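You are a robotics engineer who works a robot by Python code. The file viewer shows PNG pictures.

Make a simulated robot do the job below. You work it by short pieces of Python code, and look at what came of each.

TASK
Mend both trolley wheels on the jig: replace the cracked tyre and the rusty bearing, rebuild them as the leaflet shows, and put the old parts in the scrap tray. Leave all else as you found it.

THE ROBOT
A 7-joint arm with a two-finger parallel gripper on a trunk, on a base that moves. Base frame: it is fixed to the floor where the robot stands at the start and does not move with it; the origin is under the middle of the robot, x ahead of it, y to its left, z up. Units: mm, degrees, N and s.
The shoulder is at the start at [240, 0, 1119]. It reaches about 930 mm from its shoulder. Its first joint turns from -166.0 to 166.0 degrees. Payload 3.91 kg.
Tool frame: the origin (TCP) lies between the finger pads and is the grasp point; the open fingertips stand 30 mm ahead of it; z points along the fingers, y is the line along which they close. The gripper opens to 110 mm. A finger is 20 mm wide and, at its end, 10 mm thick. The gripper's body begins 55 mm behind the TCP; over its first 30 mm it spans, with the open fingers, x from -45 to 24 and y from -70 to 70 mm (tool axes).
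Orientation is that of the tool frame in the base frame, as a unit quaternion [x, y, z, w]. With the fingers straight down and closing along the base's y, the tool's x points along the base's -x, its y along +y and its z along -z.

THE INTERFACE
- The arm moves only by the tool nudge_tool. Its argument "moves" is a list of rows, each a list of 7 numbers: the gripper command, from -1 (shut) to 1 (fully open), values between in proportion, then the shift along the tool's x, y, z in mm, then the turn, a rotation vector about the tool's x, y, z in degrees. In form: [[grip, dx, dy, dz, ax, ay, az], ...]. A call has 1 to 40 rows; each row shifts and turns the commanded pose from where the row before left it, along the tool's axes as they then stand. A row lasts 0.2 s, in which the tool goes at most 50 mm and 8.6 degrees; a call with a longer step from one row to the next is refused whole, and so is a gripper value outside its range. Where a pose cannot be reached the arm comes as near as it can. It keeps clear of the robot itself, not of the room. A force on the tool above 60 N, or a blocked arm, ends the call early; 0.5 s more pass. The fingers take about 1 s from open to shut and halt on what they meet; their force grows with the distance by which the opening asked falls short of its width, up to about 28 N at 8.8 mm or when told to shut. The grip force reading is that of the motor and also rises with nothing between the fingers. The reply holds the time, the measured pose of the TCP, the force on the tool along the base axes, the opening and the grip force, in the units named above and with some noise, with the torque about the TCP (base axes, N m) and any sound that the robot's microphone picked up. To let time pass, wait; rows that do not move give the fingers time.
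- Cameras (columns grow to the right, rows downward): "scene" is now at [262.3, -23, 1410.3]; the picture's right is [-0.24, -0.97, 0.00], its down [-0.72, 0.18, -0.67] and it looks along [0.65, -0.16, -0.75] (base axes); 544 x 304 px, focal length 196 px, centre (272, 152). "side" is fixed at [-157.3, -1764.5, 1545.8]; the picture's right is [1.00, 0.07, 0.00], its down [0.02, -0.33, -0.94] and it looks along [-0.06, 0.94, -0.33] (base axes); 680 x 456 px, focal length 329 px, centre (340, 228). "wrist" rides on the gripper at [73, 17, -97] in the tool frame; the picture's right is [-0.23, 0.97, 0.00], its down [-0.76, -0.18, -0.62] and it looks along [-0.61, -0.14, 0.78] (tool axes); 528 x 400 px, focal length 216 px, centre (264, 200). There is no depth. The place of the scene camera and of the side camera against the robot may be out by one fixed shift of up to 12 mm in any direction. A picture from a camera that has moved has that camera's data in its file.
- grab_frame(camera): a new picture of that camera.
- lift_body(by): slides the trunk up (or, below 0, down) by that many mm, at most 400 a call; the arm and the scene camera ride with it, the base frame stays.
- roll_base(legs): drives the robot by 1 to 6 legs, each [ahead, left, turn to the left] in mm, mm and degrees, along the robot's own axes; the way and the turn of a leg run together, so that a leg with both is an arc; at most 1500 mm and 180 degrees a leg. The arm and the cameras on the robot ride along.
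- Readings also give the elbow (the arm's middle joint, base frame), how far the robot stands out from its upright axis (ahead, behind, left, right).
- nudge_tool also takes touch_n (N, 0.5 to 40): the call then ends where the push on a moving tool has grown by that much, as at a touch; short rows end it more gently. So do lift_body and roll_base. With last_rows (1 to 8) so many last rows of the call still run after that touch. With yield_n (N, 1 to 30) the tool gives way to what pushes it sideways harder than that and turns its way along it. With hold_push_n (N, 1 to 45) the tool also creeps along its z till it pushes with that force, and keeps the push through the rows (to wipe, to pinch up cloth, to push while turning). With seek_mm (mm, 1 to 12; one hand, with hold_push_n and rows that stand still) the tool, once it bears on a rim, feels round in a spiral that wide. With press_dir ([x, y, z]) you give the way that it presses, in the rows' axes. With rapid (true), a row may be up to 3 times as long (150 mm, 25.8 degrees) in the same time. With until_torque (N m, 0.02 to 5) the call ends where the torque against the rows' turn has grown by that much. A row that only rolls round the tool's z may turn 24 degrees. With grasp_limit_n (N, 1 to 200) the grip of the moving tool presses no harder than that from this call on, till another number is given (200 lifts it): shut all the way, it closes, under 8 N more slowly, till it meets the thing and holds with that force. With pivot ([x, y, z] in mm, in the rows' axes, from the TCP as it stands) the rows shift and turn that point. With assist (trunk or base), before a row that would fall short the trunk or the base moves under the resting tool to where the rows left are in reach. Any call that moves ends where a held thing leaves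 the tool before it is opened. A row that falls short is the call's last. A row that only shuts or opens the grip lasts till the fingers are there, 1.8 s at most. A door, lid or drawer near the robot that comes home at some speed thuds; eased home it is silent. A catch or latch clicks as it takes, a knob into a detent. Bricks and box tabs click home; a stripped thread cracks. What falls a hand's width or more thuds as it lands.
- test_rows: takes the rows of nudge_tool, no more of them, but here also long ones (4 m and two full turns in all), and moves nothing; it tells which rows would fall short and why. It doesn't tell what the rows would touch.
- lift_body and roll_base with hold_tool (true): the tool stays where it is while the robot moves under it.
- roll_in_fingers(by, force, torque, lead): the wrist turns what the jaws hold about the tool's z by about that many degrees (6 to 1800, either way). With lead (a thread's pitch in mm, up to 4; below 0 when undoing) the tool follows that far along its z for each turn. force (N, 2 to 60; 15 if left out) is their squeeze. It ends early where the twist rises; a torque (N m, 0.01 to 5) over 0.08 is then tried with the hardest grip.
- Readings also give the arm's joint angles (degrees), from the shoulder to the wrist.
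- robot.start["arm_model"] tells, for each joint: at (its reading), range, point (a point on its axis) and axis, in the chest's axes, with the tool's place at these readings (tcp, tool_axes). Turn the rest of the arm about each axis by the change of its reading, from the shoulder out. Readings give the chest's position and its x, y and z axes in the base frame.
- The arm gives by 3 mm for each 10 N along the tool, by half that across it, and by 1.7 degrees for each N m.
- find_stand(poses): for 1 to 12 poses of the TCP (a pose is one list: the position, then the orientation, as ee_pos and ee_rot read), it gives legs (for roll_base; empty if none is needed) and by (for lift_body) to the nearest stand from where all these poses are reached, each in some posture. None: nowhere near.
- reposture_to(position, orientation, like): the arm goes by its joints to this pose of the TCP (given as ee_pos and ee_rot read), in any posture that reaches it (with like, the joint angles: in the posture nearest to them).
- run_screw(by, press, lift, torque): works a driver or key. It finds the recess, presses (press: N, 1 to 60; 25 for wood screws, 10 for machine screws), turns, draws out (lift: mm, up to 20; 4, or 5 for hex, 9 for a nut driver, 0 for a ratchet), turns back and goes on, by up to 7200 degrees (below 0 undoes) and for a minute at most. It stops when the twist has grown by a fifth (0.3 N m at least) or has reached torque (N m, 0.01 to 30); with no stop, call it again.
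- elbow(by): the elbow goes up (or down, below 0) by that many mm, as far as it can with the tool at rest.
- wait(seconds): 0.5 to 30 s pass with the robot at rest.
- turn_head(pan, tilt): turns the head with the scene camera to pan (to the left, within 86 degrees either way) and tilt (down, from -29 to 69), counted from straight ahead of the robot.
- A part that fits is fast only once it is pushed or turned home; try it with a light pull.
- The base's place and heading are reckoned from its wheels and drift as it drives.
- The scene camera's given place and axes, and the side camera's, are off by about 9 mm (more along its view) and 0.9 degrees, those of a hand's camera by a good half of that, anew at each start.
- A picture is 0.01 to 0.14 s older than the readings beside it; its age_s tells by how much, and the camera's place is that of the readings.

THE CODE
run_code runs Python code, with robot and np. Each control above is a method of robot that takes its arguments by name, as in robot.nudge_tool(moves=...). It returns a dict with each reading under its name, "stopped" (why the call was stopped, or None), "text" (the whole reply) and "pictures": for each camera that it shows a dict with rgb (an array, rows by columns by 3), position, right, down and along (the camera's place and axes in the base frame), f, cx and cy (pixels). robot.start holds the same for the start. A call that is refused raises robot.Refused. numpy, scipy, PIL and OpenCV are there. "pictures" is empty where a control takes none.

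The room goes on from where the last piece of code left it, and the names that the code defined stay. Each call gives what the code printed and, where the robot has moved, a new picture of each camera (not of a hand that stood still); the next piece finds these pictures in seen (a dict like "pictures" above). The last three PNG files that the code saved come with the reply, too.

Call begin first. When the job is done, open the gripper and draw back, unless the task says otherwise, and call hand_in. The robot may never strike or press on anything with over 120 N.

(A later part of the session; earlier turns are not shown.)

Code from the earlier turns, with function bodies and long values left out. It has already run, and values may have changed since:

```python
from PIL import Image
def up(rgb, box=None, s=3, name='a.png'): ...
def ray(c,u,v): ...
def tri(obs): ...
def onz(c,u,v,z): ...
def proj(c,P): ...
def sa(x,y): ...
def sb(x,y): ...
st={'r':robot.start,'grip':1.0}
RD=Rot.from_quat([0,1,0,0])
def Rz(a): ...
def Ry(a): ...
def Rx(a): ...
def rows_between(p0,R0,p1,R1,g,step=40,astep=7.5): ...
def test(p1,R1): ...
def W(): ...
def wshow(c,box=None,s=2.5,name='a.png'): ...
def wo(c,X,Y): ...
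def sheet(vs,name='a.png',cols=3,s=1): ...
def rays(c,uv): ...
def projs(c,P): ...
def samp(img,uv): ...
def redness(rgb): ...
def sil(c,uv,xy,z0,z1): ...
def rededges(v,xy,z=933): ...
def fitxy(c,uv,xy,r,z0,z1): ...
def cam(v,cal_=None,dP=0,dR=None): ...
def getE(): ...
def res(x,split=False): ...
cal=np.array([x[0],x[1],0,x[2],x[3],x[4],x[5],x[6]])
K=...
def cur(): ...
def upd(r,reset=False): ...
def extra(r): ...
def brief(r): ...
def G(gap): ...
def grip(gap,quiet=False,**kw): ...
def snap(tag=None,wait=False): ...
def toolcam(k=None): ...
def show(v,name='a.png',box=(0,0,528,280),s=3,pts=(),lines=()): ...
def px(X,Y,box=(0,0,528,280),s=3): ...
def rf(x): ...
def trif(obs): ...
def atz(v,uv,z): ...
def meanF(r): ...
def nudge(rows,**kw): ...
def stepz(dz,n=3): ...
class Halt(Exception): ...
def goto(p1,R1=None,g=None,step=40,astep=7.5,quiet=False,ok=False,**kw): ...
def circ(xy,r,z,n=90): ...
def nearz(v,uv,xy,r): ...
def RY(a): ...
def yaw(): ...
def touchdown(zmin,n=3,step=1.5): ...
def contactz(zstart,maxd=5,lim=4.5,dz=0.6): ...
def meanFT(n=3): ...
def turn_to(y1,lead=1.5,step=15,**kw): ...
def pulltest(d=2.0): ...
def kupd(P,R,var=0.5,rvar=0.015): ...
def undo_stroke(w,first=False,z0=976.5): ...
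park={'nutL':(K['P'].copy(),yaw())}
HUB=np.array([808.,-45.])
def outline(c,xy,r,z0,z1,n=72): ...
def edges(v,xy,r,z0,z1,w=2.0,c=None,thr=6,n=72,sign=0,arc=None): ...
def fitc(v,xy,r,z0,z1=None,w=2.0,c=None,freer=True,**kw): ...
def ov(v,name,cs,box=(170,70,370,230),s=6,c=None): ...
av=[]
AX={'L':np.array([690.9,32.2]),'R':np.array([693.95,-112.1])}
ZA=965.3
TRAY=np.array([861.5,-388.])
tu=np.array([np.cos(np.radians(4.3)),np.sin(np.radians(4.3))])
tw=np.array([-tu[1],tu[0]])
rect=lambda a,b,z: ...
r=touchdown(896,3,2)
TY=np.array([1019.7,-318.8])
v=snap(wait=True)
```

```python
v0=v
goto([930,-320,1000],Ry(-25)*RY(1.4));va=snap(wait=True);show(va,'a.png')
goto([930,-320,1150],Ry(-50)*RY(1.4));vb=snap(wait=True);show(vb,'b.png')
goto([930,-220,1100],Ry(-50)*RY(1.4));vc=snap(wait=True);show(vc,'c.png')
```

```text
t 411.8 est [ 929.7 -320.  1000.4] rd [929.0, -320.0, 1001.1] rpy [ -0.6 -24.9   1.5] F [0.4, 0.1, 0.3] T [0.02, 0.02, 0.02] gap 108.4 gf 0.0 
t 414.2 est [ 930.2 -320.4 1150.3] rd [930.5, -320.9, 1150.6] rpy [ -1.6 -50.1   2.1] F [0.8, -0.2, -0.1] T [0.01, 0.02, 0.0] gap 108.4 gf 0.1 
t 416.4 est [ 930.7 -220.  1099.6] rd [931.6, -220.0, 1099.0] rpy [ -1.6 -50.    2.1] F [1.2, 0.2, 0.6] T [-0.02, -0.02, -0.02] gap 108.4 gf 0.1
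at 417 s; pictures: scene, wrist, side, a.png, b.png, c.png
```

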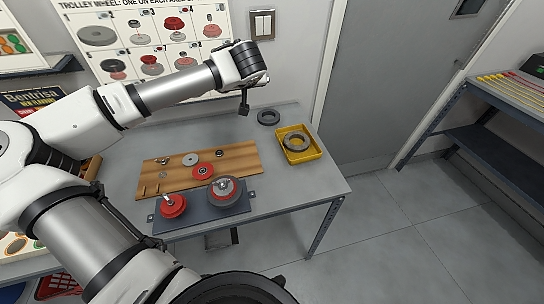

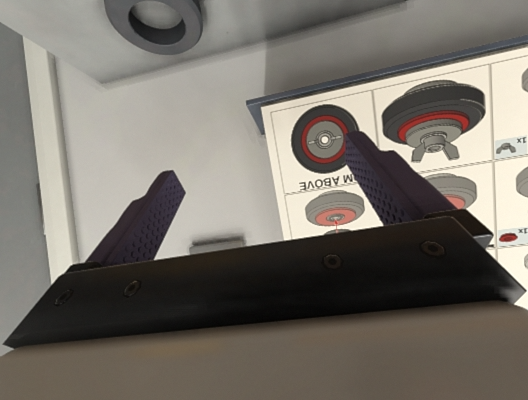

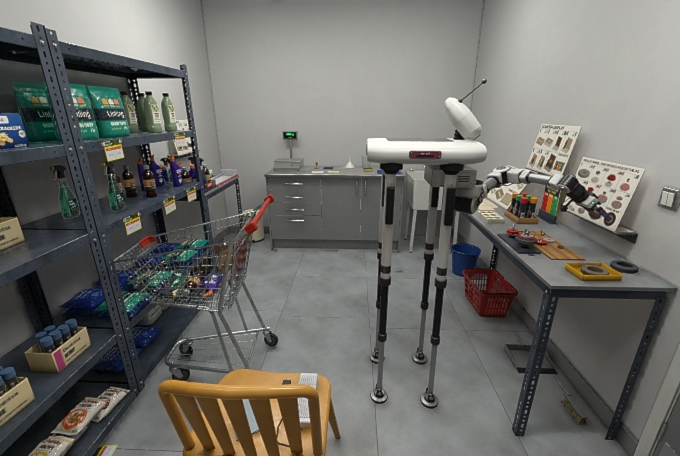

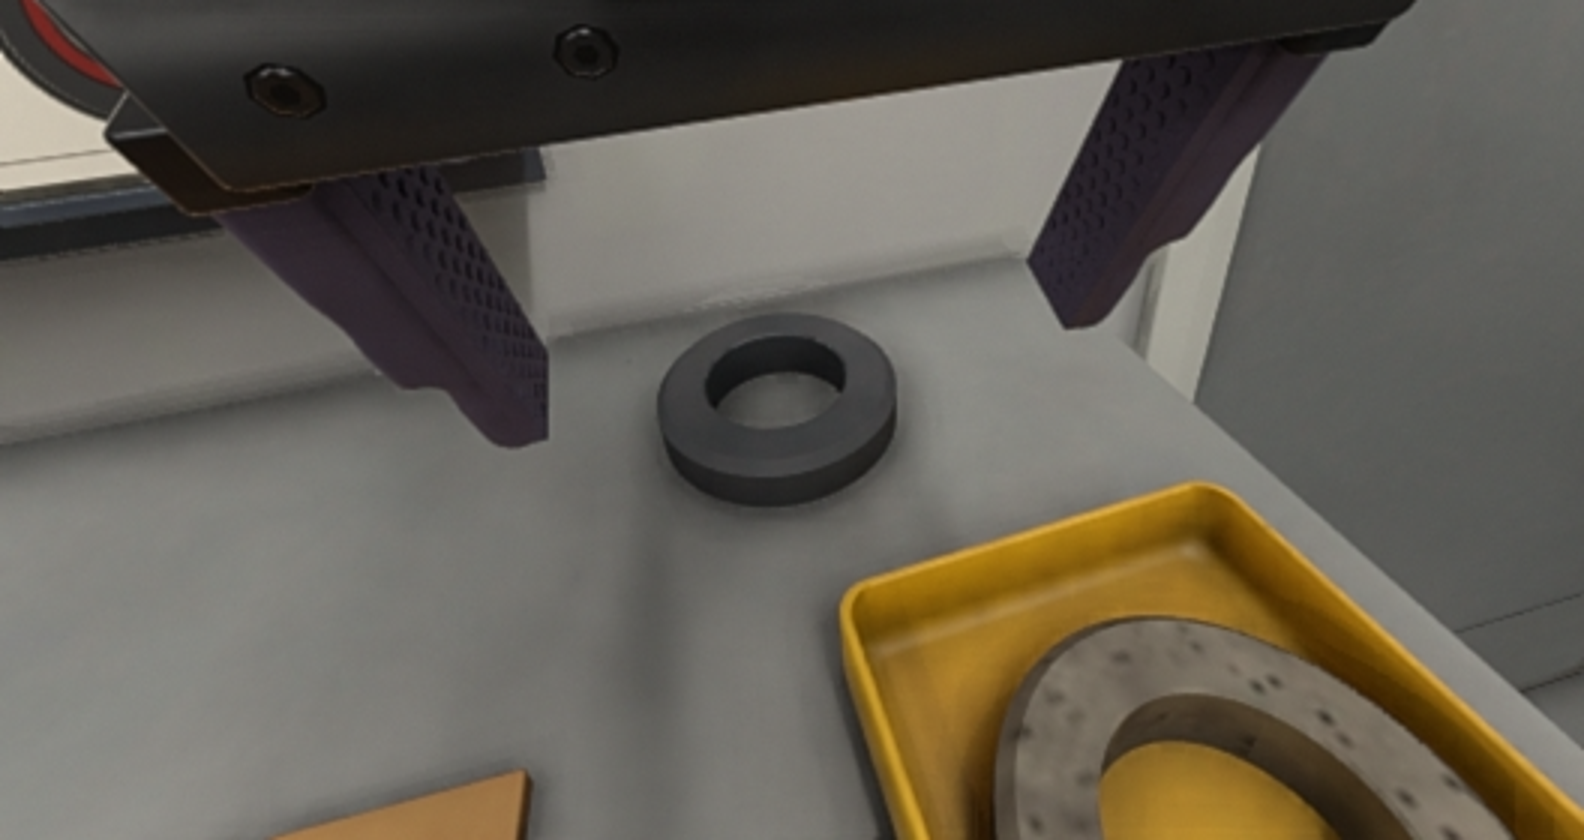

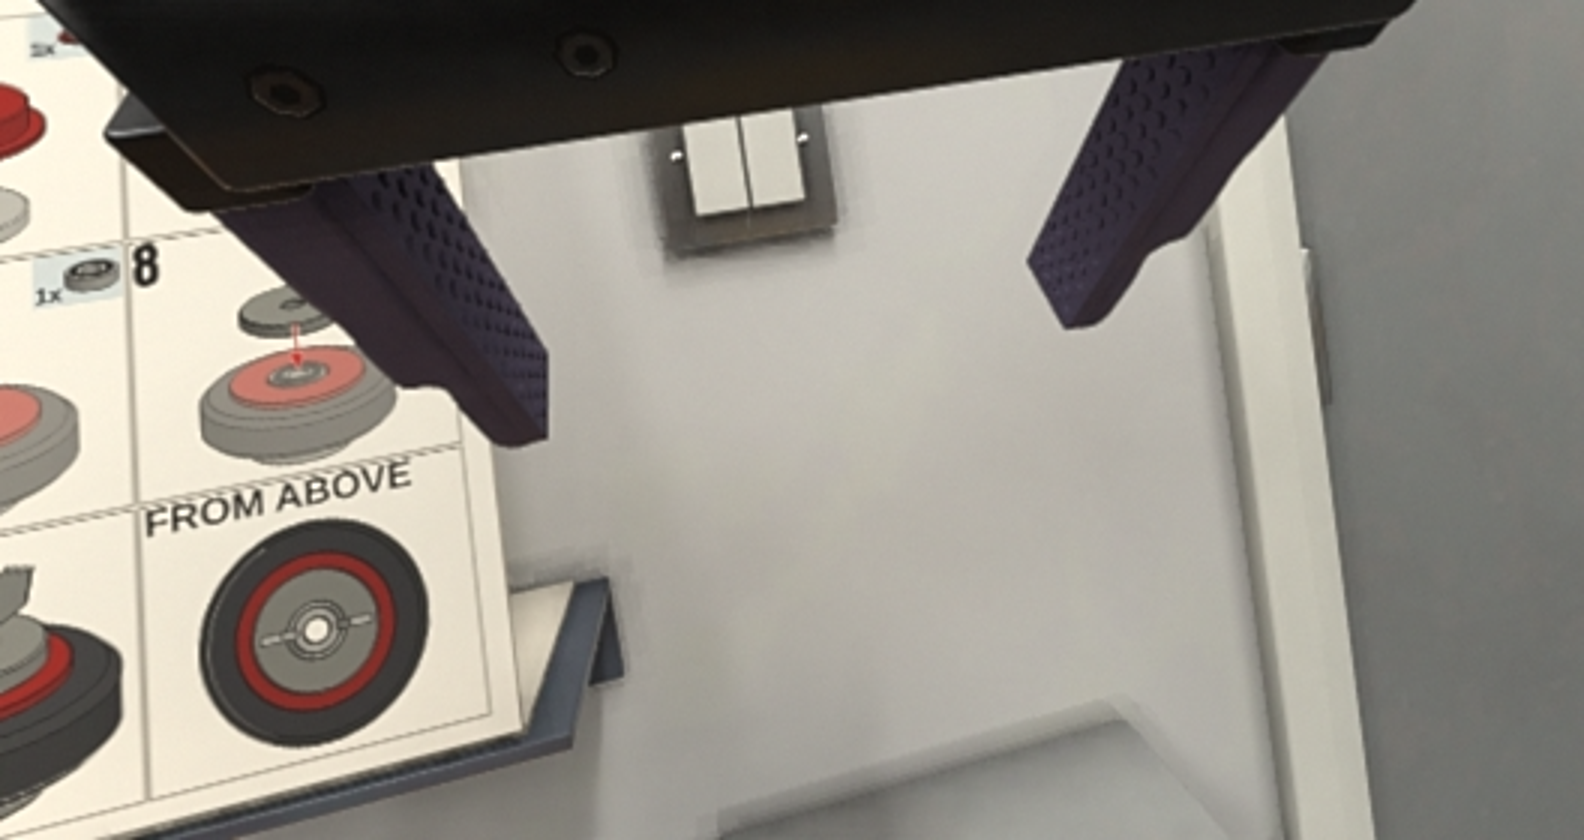

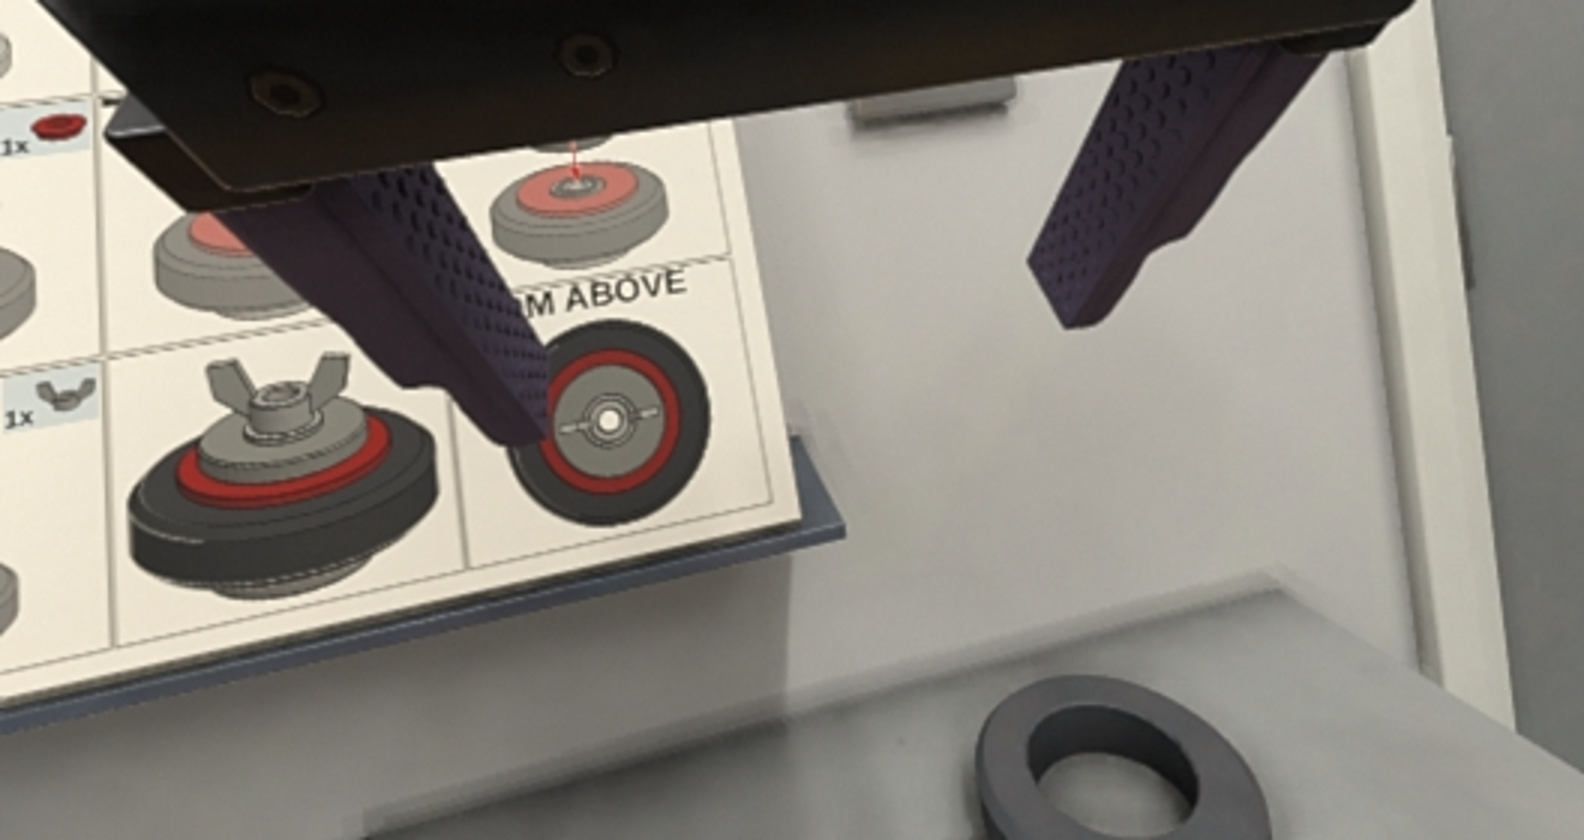

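```python
print('shelf FR',trif([(vb,px(572,738)),(vc,px(845,528))]))
print('shelf BR',trif([(vb,px(606,579)),(vc,px(801,436))]))
print('switch BR',trif([(vb,px(836,226)),(vc,px(1013,95))]))
print('table corner',trif([(vb,px(1121,716)),(vc,px(1281,589))]))
c0=atz(va,px(775,382),884);print(c0)
print(fitc(va,c0[:2],50,865,880,w=4),fitc(va,c0[:2],29.5,884,w=3))
ov(va,'a.png',[(c0[:2],50,880),(c0[:2],50,865),(c0[:2],29.5,884)],(200,90,340,200),7)
goto([920,-320,1020],RY(1.4))
for y in (1.4,45,91.4):
    print(y);test([*c0[:2],900],RY(y))
```

```text
shelf FR (array([1032.93, -232.5 ,  999.  ]), [0.1, 0.1])
shelf BR (array([1124.74, -230.45, 1002.44]), [0.4, 0.4])
switch BR (array([1126.97, -364.67, 1151.48]), [1.1, 1.1])
table corner (array([1129.91, -480.44,  865.25]), [1.1, 1.1])
[1039.41184062 -319.02541497  884.        ]
[1043.25 -319.73   50.47    0.14   62.  ] [1042.08 -319.64   29.43    0.15   69.  ]
t 418.8 est [ 919.9 -320.1 1020.3] rd [919.8, -320.2, 1020.6] rpy [0.  0.2 1.4] F [0.3, 0.1, -0.9] T [-0.03, 0.01, -0.02] gap 108.4 gf 0.1 
1.4
every row is in reach
45
every row is in reach
91.4
every row is in reach
at 419 s; pictures: scene, wrist, side, a.png
```

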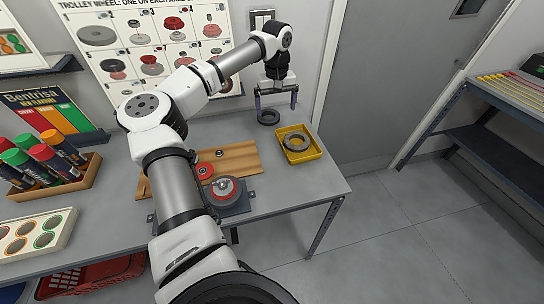

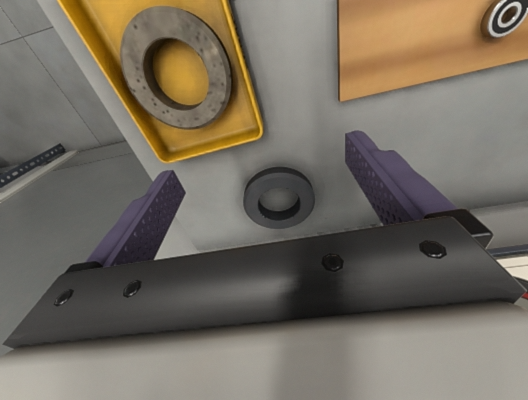

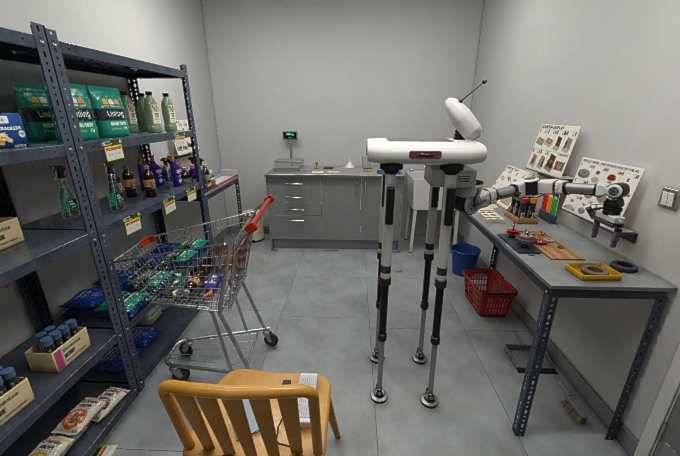

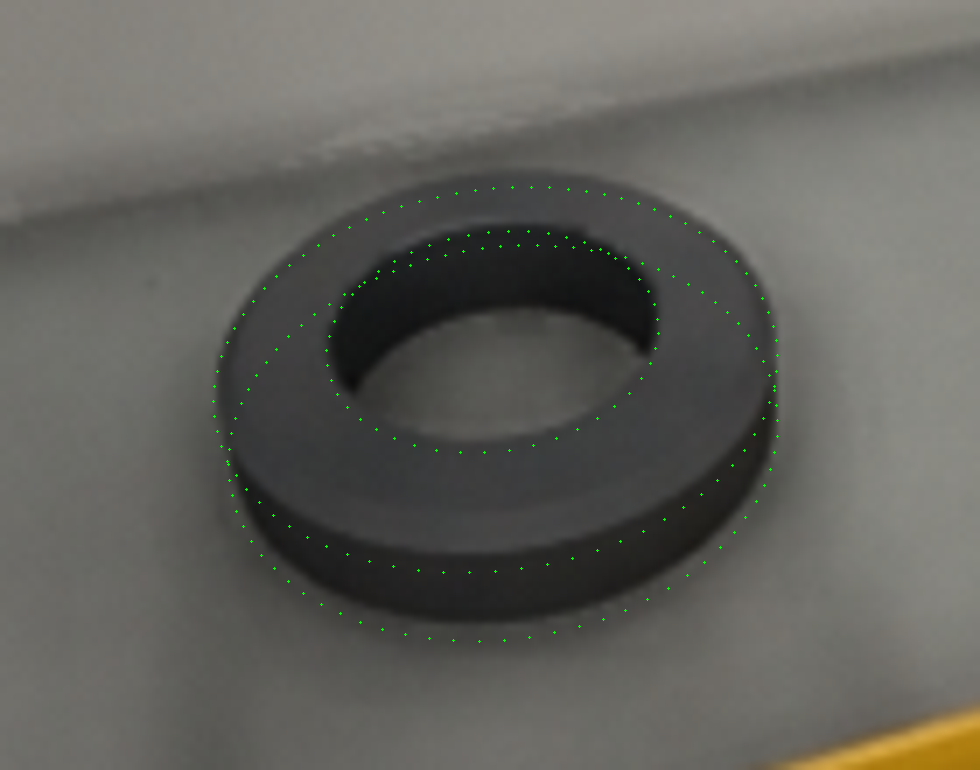

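```python
TY=np.array([1042.5,-319.7])
goto([930,-322,940],RY(1.4),g=1)
r=goto([1042,-321,935],step=8,touch_n=4);assert not r['stopped']
v=snap(wait=True);f1=fitc(v,TY,50,865,880,w=3);f2=fitc(v,TY,29.5,884,w=2);print(f1,f2)
ov(v,'a.png',[(f1[:2],50,880),(f2[:2],29.5,884)],(0,0,528,280),3)
```

```text
t 419.9 est [ 930.  -321.9  939.3] rd [930.1, -321.8, 938.4] rpy [0.  0.1 1.4] F [0.6, 0.3, -0.5] T [0.02, -0.02, 0.0] gap 108.4 gf 0.1 
t 424.9 est [1042.2 -320.6  935.1] rd [1042.5, -320.1, 935.3] rpy [-0.1  0.2  1.4] F [0.5, -0.3, 0.1] T [0.02, 0.01, -0.02] gap 108.4 gf 0.1 
[1042.32 -320.23   50.48    0.08   72.  ] [1041.42 -320.04   29.61    0.1    71.  ]
at 425 s; pictures: scene, wrist, side, a.png
```

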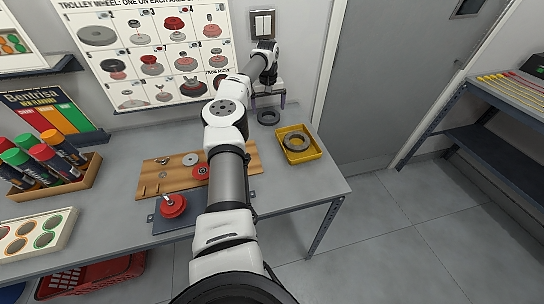

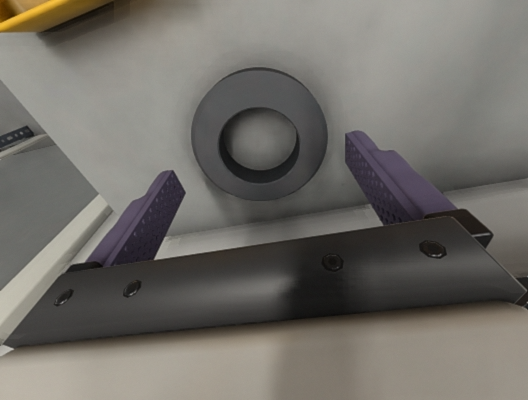

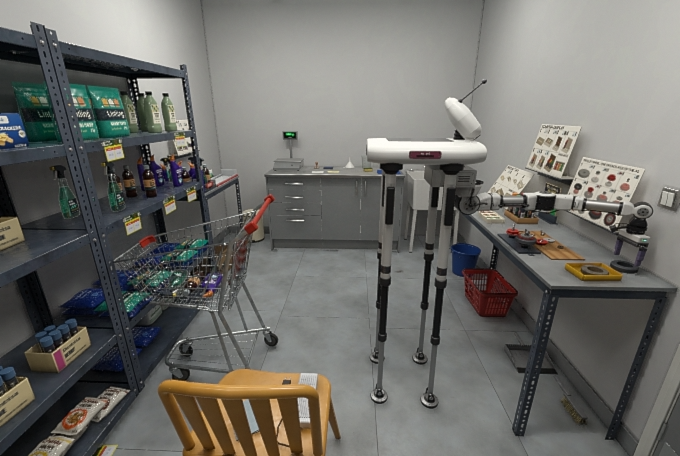

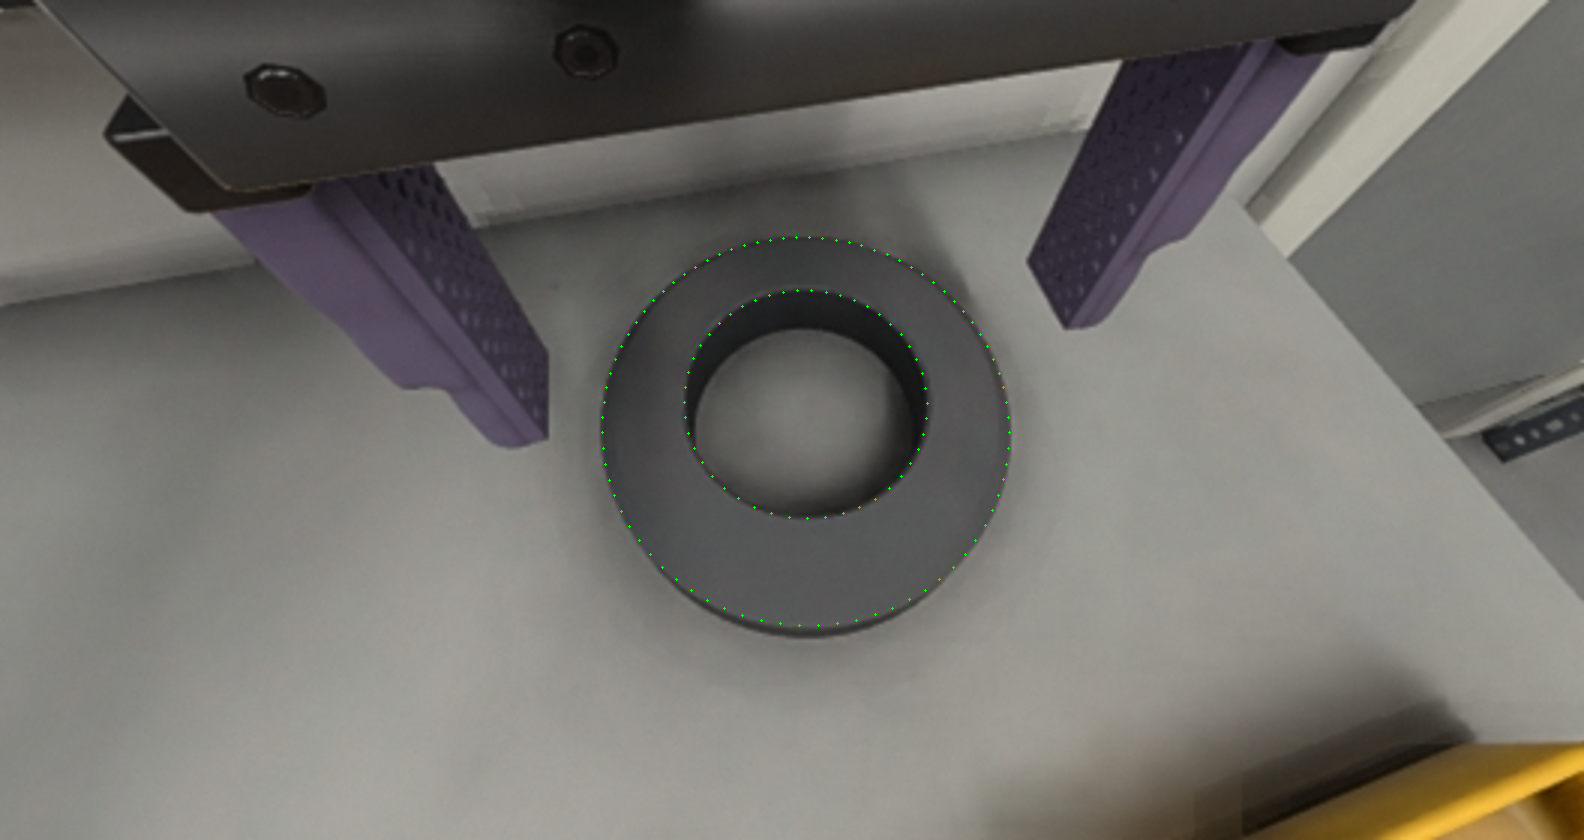

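```python
TY=np.array([1041.6,-320.1])
r=goto([*TY,901],step=4,touch_n=4);assert not r['stopped']
grip(0)
print(stepz(4),st['r']['finger_gap'])
goto([*TY,945],step=8)
goto([930,-322,950],step=15)
goto([880,-280,1040],step=25)
goto([*AX['L'],1040],RY(1.4),step=25)
v=snap(wait=True)
def toolview(v):
    "camera in a frame with the TCP at the origin, x ahead, z up (tool pointing down, yaw 0)"
    return cam(dict(v,Pt=np.zeros(3),Rt=RD))
for nm,vv in (('old on axle',park['tyre_on']),('new',v)):
    c=toolview(vv);print(nm,fitc(vv,[0,0],29.5,-16.3,c=c,w=3),fitc(vv,[0,0],50,-35,-20,c=c,w=3))
ov(v,'a.png',[([0,0],29.5,-16.3),([0,0],50,-20)],(0,0,528,280),3,c=toolview(v))
```

```text
t 427.6 est [1041.7 -320.1  900.8] rd [1041.9, -320.0, 900.4] rpy [-0.   0.2  1.4] F [-0.6, -0.3, 0.3] T [0.03, 0.03, 0.04] gap 108.4 gf 0.1 
t 428.7 est [1041.7 -320.1  900.8] rd [1041.8, -320.1, 900.3] rpy [-0.   0.2  1.4] F [-0.7, 0.2, -0.6] T [0.02, -0.04, -0.03] gap 98.7 gf 28.1 mean force: [0.08, -0.11, -0.08]
[ 0.14 -0.21 -1.22] 98.7
t 431.2 est [1041.8 -319.8  945.1] rd [1042.4, -319.1, 945.3] rpy [-0.   0.2  1.4] F [0.2, -0.6, -1.4] T [0.06, 0.0, -0.01] gap 98.7 gf 27.2 
t 433.2 est [ 930.4 -322.   950.1] rd [930.9, -322.1, 950.2] rpy [-0.   0.1  1.4] F [-0.3, 0.3, -1.0] T [-0.01, 0.01, 0.0] gap 98.7 gf 28.0 
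t 434.6 est [ 879.5 -279.6 1040.3] rd [878.9, -279.2, 1040.6] rpy [-0.   0.1  1.5] F [-0.8, -0.4, -1.1] T [0.01, 0.0, 0.01] gap 98.7 gf 27.9 
t 438.1 est [ 690.4   31.7 1038.9] rd [690.2, 31.5, 1038.4] rpy [-0.1  0.   1.4] F [1.2, -0.1, -0.6] T [0.0, 0.01, 0.01] gap 98.7 gf 28.2 
old on axle [-0.51  0.01 29.81  0.21 67.  ] [-0.04 -0.26 50.79  0.07 62.  ]
new [-0.06  0.02 29.78  0.19 68.  ] [ 0.42 -0.12 50.49  0.08 60.  ]
at 439 s; pictures: scene, wrist, side, a.png
```

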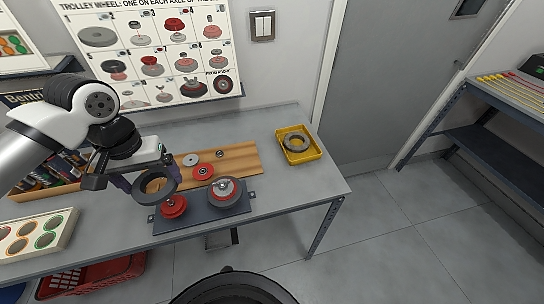

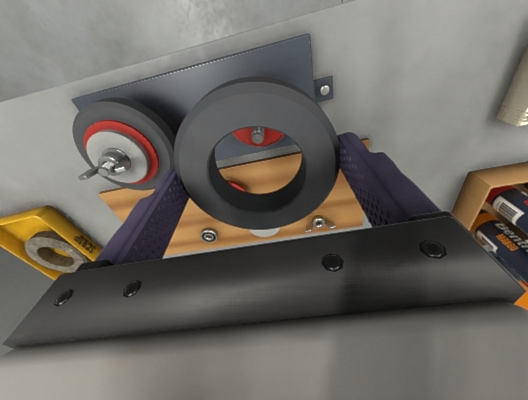

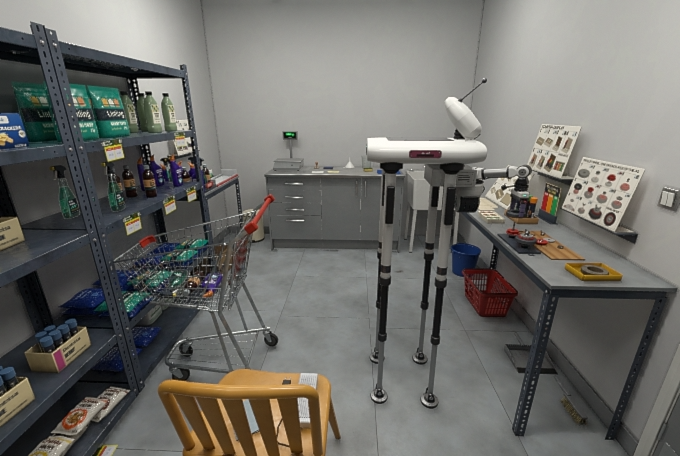

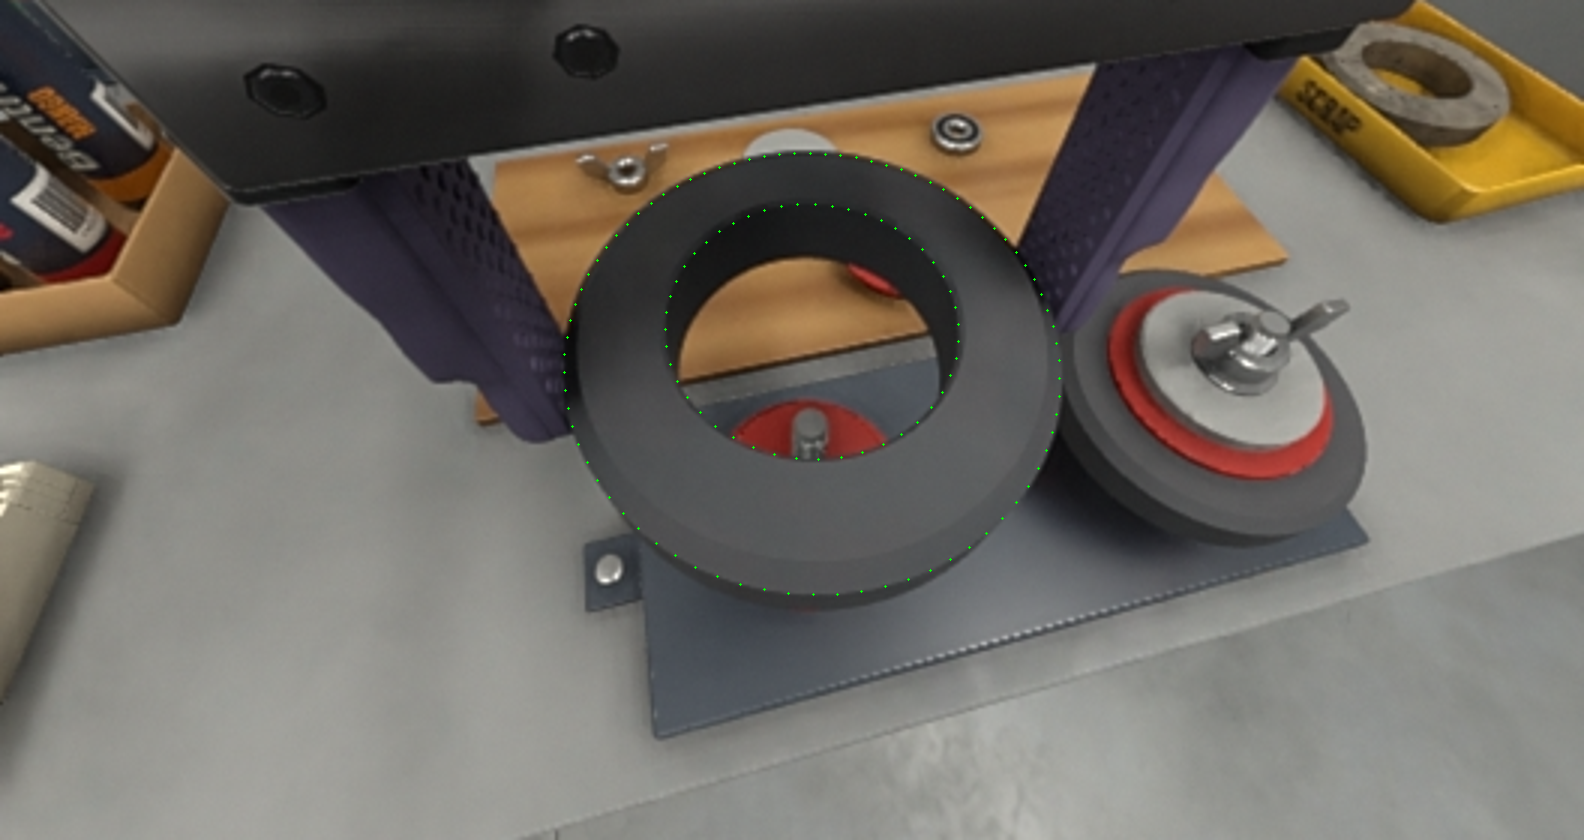

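```python
goto([*AX['L'],1010],step=10,quiet=True)
r=goto([*AX['L'],965],step=5,touch_n=3);assert not r['stopped']
v=snap(wait=True);fa=fitc(v,AX['L'],4.1,ZA,w=1.5,n=36);print('axle',fa,'tool',K['P'].round(2))
ov(v,'a.png',[(AX['L'],4.1,ZA),(AX['L'],29,914.5)])
r=touchdown(938,3,1.5);print(K['P'],r['stopped'])
print(meanFT())
v=snap();ov(v,'b.png',[(AX['L'],4.1,ZA)])
```

```text
t 441.9 est [690.9  32.3 965.6] rd [691.0, 32.5, 966.8] rpy [-0.  -0.   1.5] F [0.2, 0.4, -1.2] T [0.01, 0.01, 0.02] gap 98.7 gf 27.9 
axle [690.98  31.24   4.1    0.03  36.  ] tool [690.68  32.36 965.52]
t 445.2 est [690.7  32.4 954.3] rd [690.4, 32.6, 954.3] rpy [-0.  -0.   1.5] F [0.4, -0.4, 1.3] T [-0.05, 0.0, -0.01] gap 98.7 gf 27.7 stopped in row 11: the force on the tool changed by as much as was asked; the commanded pose now lies on the row's line, as far along as the tool got
[690.678305    32.36070051 954.3       ] stopped in row 11: the force on the tool changed by as much as was asked; the commanded pose now lies on the row's line, as far along as the tool got
(array([ 0.39, -0.22,  0.05]), array([-0.03,  0.05,  0.04]))
at 446 s; pictures: scene, wrist, side, a.png, b.png
```

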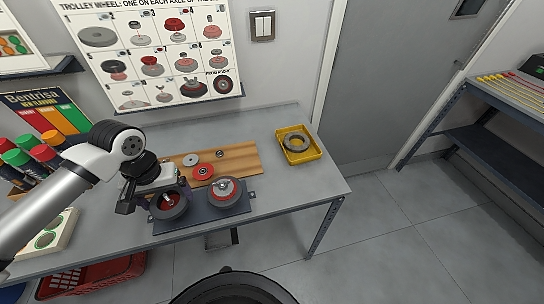

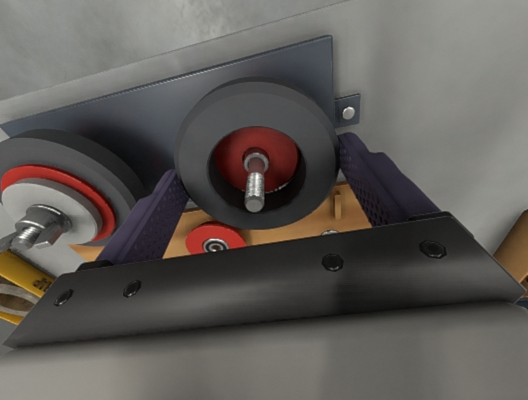

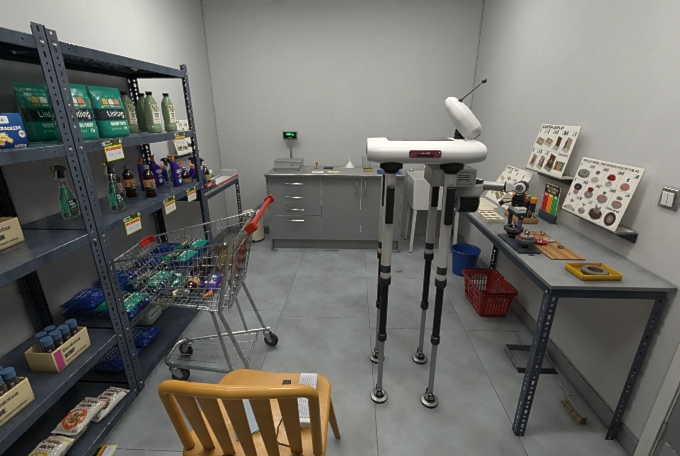

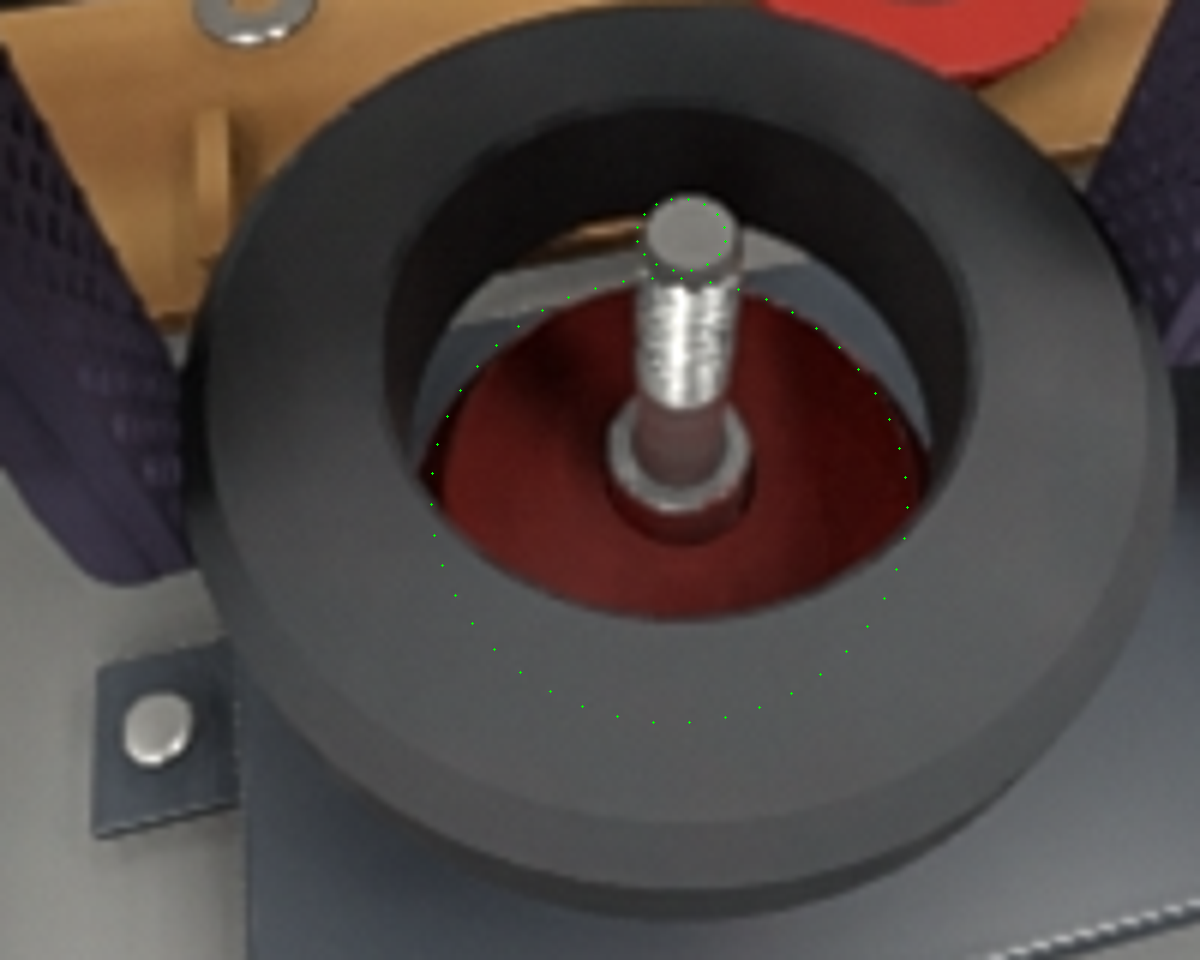

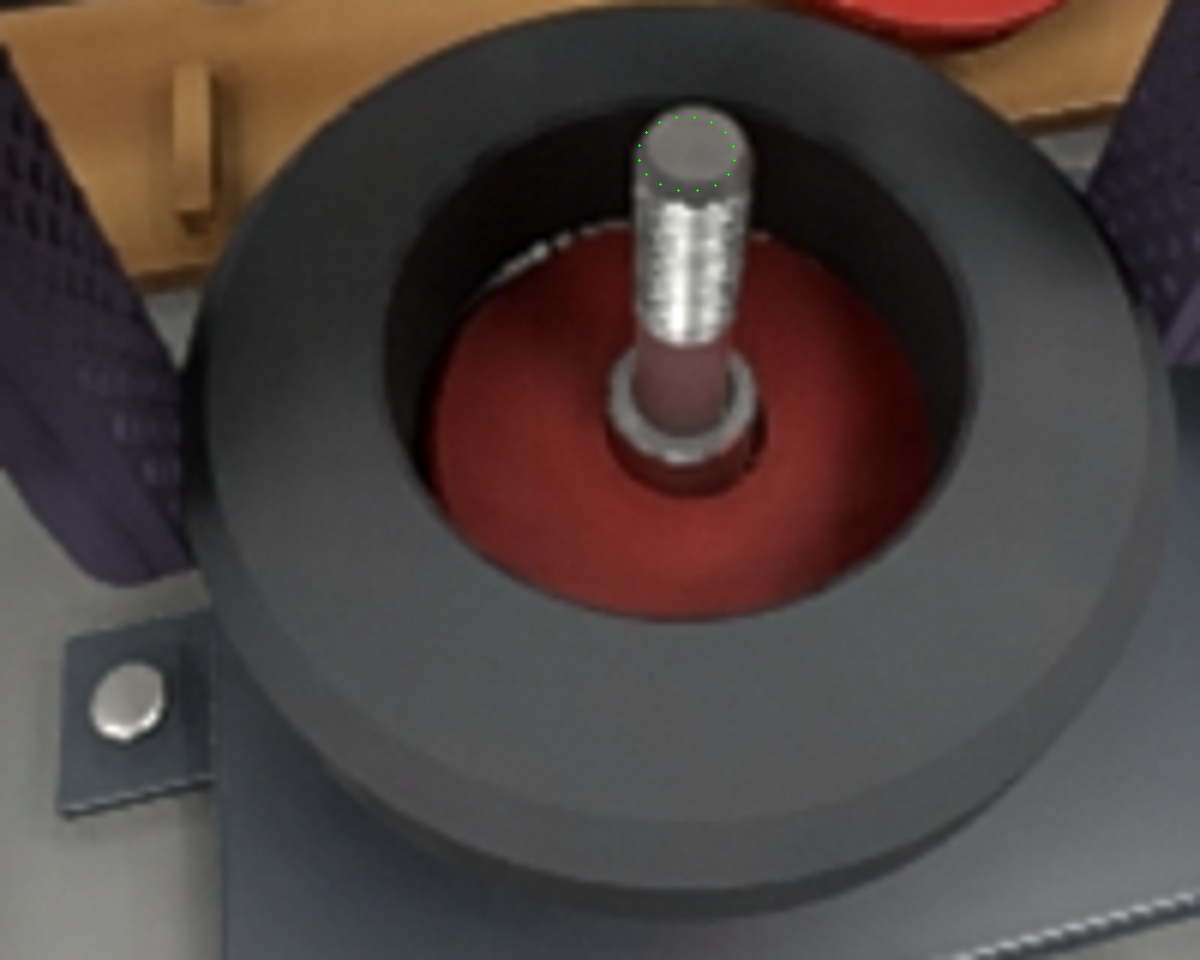

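```python
K['freeze']=True
goto(K['P']+[0.3,-1.1,2],quiet=True)
v=snap(wait=True);fa=fitc(v,AX['L'],4.1,ZA,w=1.5,n=36);print('axle-tool',(fa[:2]-K['P'][:2]).round(2),K['P'].round(1))
r=touchdown(938,3,1.5);print(K['P'],r['stopped'])
print(meanFT())
v=snap();ov(v,'b.png',[(K['P'][:2],4.1,ZA)])
```

```text
axle-tool [0.44 0.04] [690.9  31.4 955.9]
t 449.5 est [690.9  31.4 943.4] rd [691.3, 30.9, 943.4] rpy [-0.   0.   1.5] F [-0.1, 0.5, 0.6] T [0.02, 0.01, 0.0] gap 98.7 gf 28.1 stopped in row 10: the force on the tool changed by as much as was asked; the commanded pose now lies on the row's line, as far along as the tool got
[690.85685562  31.37402247 943.4       ] stopped in row 10: the force on the tool changed by as much as was asked; the commanded pose now lies on the row's line, as far along as the tool got
(array([-0.05,  0.25,  0.11]), array([0.03, 0.03, 0.01]))
at 450 s; pictures: scene, wrist, side, b.png
```

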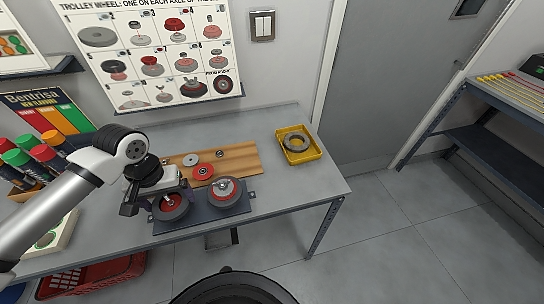

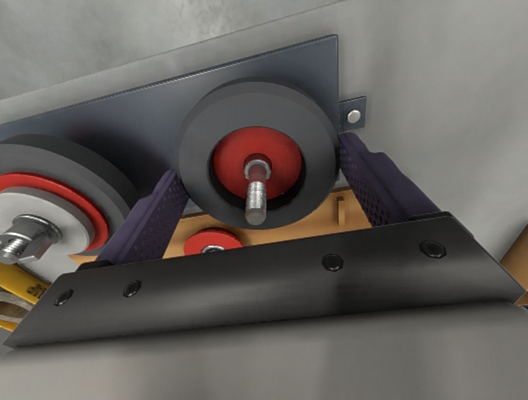

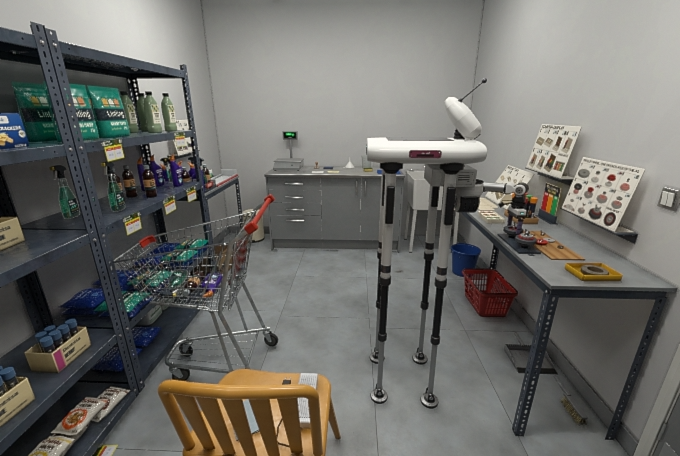

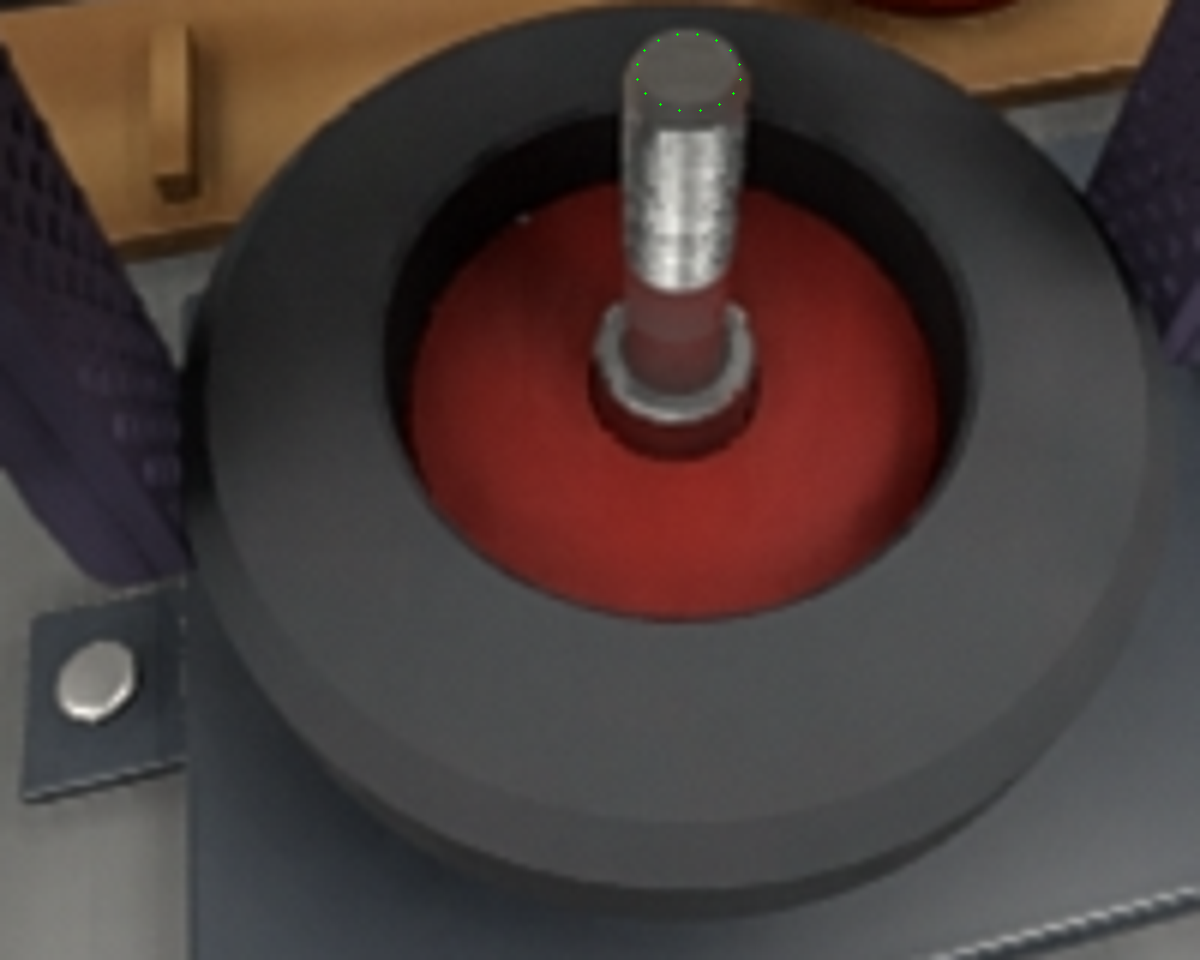

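```python
print(stepz(-0.8));grip(110)
goto(K['P']+[0,0,67],step=10)
nearside=lambda u:u[0]<0.25
def refview(w):
    v=snap(wait=True);fa=fitc(v,AX[w],4.1,ZA,w=1.8,n=36);ft=fitc(v,AX[w],50.3,908,923,w=2.5,freer=False,arc=nearside);fh=fitc(v,AX[w],29.6,926.4)
    print('axle',fa,'tyre',ft,'hole',fh,'tool',K['P'].round(2));return v,ft[:2]-fa[:2]
v,dT=refview('L');ov(v,'a.png',[(AX['L'],4.1,ZA),(AX['L'],50,923)]);print(dT)
K['freeze']=False
goto([*HUB,1010],g=G(82));goto([*HUB,935],step=20,quiet=True)
v=snap(wait=True);K['freeze']=True
fh=fitc(v,park['hubL'][0][:2],35.2,880.3,883,w=2.5);print(fh)
goto([*fh[:2],909.2],step=6,quiet=True)
grip(0)
print(stepz(4),st['r']['finger_gap'])
K['freeze']=False
goto([*HUB,1015],step=12);v=snap(wait=True)
def hubin(v):
    c=toolview(v);return fitc(v,[0,0],35.2,-29,-26.2,c=c),fitc(v,[0,0],8,-25,c=c,w=1.2,n=48),fitc(v,[0,0],12.2,-25,c=c,w=1.2,n=48)
print(hubin(park['hubL_on']));print(hubin(v))
ov(v,'b.png',[([0,0],35,-26.2),([0,0],8,-25),([0,0],12.2,-25)],c=toolview(v))
```

```text
[-0.14 -0.14  0.43]
t 452.0 est [690.9  31.4 942.6] rd [691.5, 29.9, 943.1] rpy [-0.   0.   1.5] F [0.0, -0.5, 0.1] T [0.01, -0.02, -0.03] gap 109.9 gf 0.1 mean force: [0.01, -0.17, 0.53]
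t 453.8 est [ 690.9   31.4 1009.6] rd [690.6, 32.4, 1008.8] rpy [-0.   0.   1.5] F [0.7, 0.5, 0.3] T [0.04, -0.05, -0.01] gap 109.9 gf 0.1 
axle [690.22  31.31   4.97   0.1   29.  ] tyre [691.03  30.98  50.3    0.1   36.  ] hole [690.73  31.05  29.84   0.15  71.  ] tool [ 690.86   31.37 1009.6 ]
[ 0.81 -0.33]
t 455.5 est [ 809.   -44.9 1010.6] rd [809.7, -44.8, 1011.1] rpy [-0.   0.1  1.5] F [0.1, 0.9, 0.2] T [0.01, 0.0, 0.01] gap 82.0 gf 0.1 
[809.44 -45.12  35.46   0.14  72.  ]
t 459.6 est [809.4 -45.1 909.2] rd [808.4, -43.9, 909.0] rpy [-0.   0.   1.5] F [-0.3, 0.3, 0.4] T [0.03, -0.06, 0.01] gap 68.9 gf 27.9 mean force: [-0.01, 0.29, -0.09]
[ 0.19 -0.11 -1.01] 68.9
t 462.8 est [ 807.3  -45.1 1015.3] rd [806.5, -45.2, 1015.7] rpy [-0.   0.   1.5] F [-1.0, 0.1, -1.9] T [0.01, 0.0, 0.03] gap 68.9 gf 27.8 
(array([ 0.76, -0.37, 35.4 ,  0.18, 65.  ]), array([ 0.96,  0.13,  8.34,  0.05, 44.  ]), array([ 0.83,  0.15, 12.54,  0.04, 44.  ]))
(array([ 0.48, -0.31, 35.6 ,  0.05, 64.  ]), array([ 1.16,  0.09,  8.36,  0.04, 48.  ]), array([ 1.11,  0.11, 12.59,  0.04, 48.  ]))
at 463 s; pictures: scene, wrist, side, a.png, b.png
```

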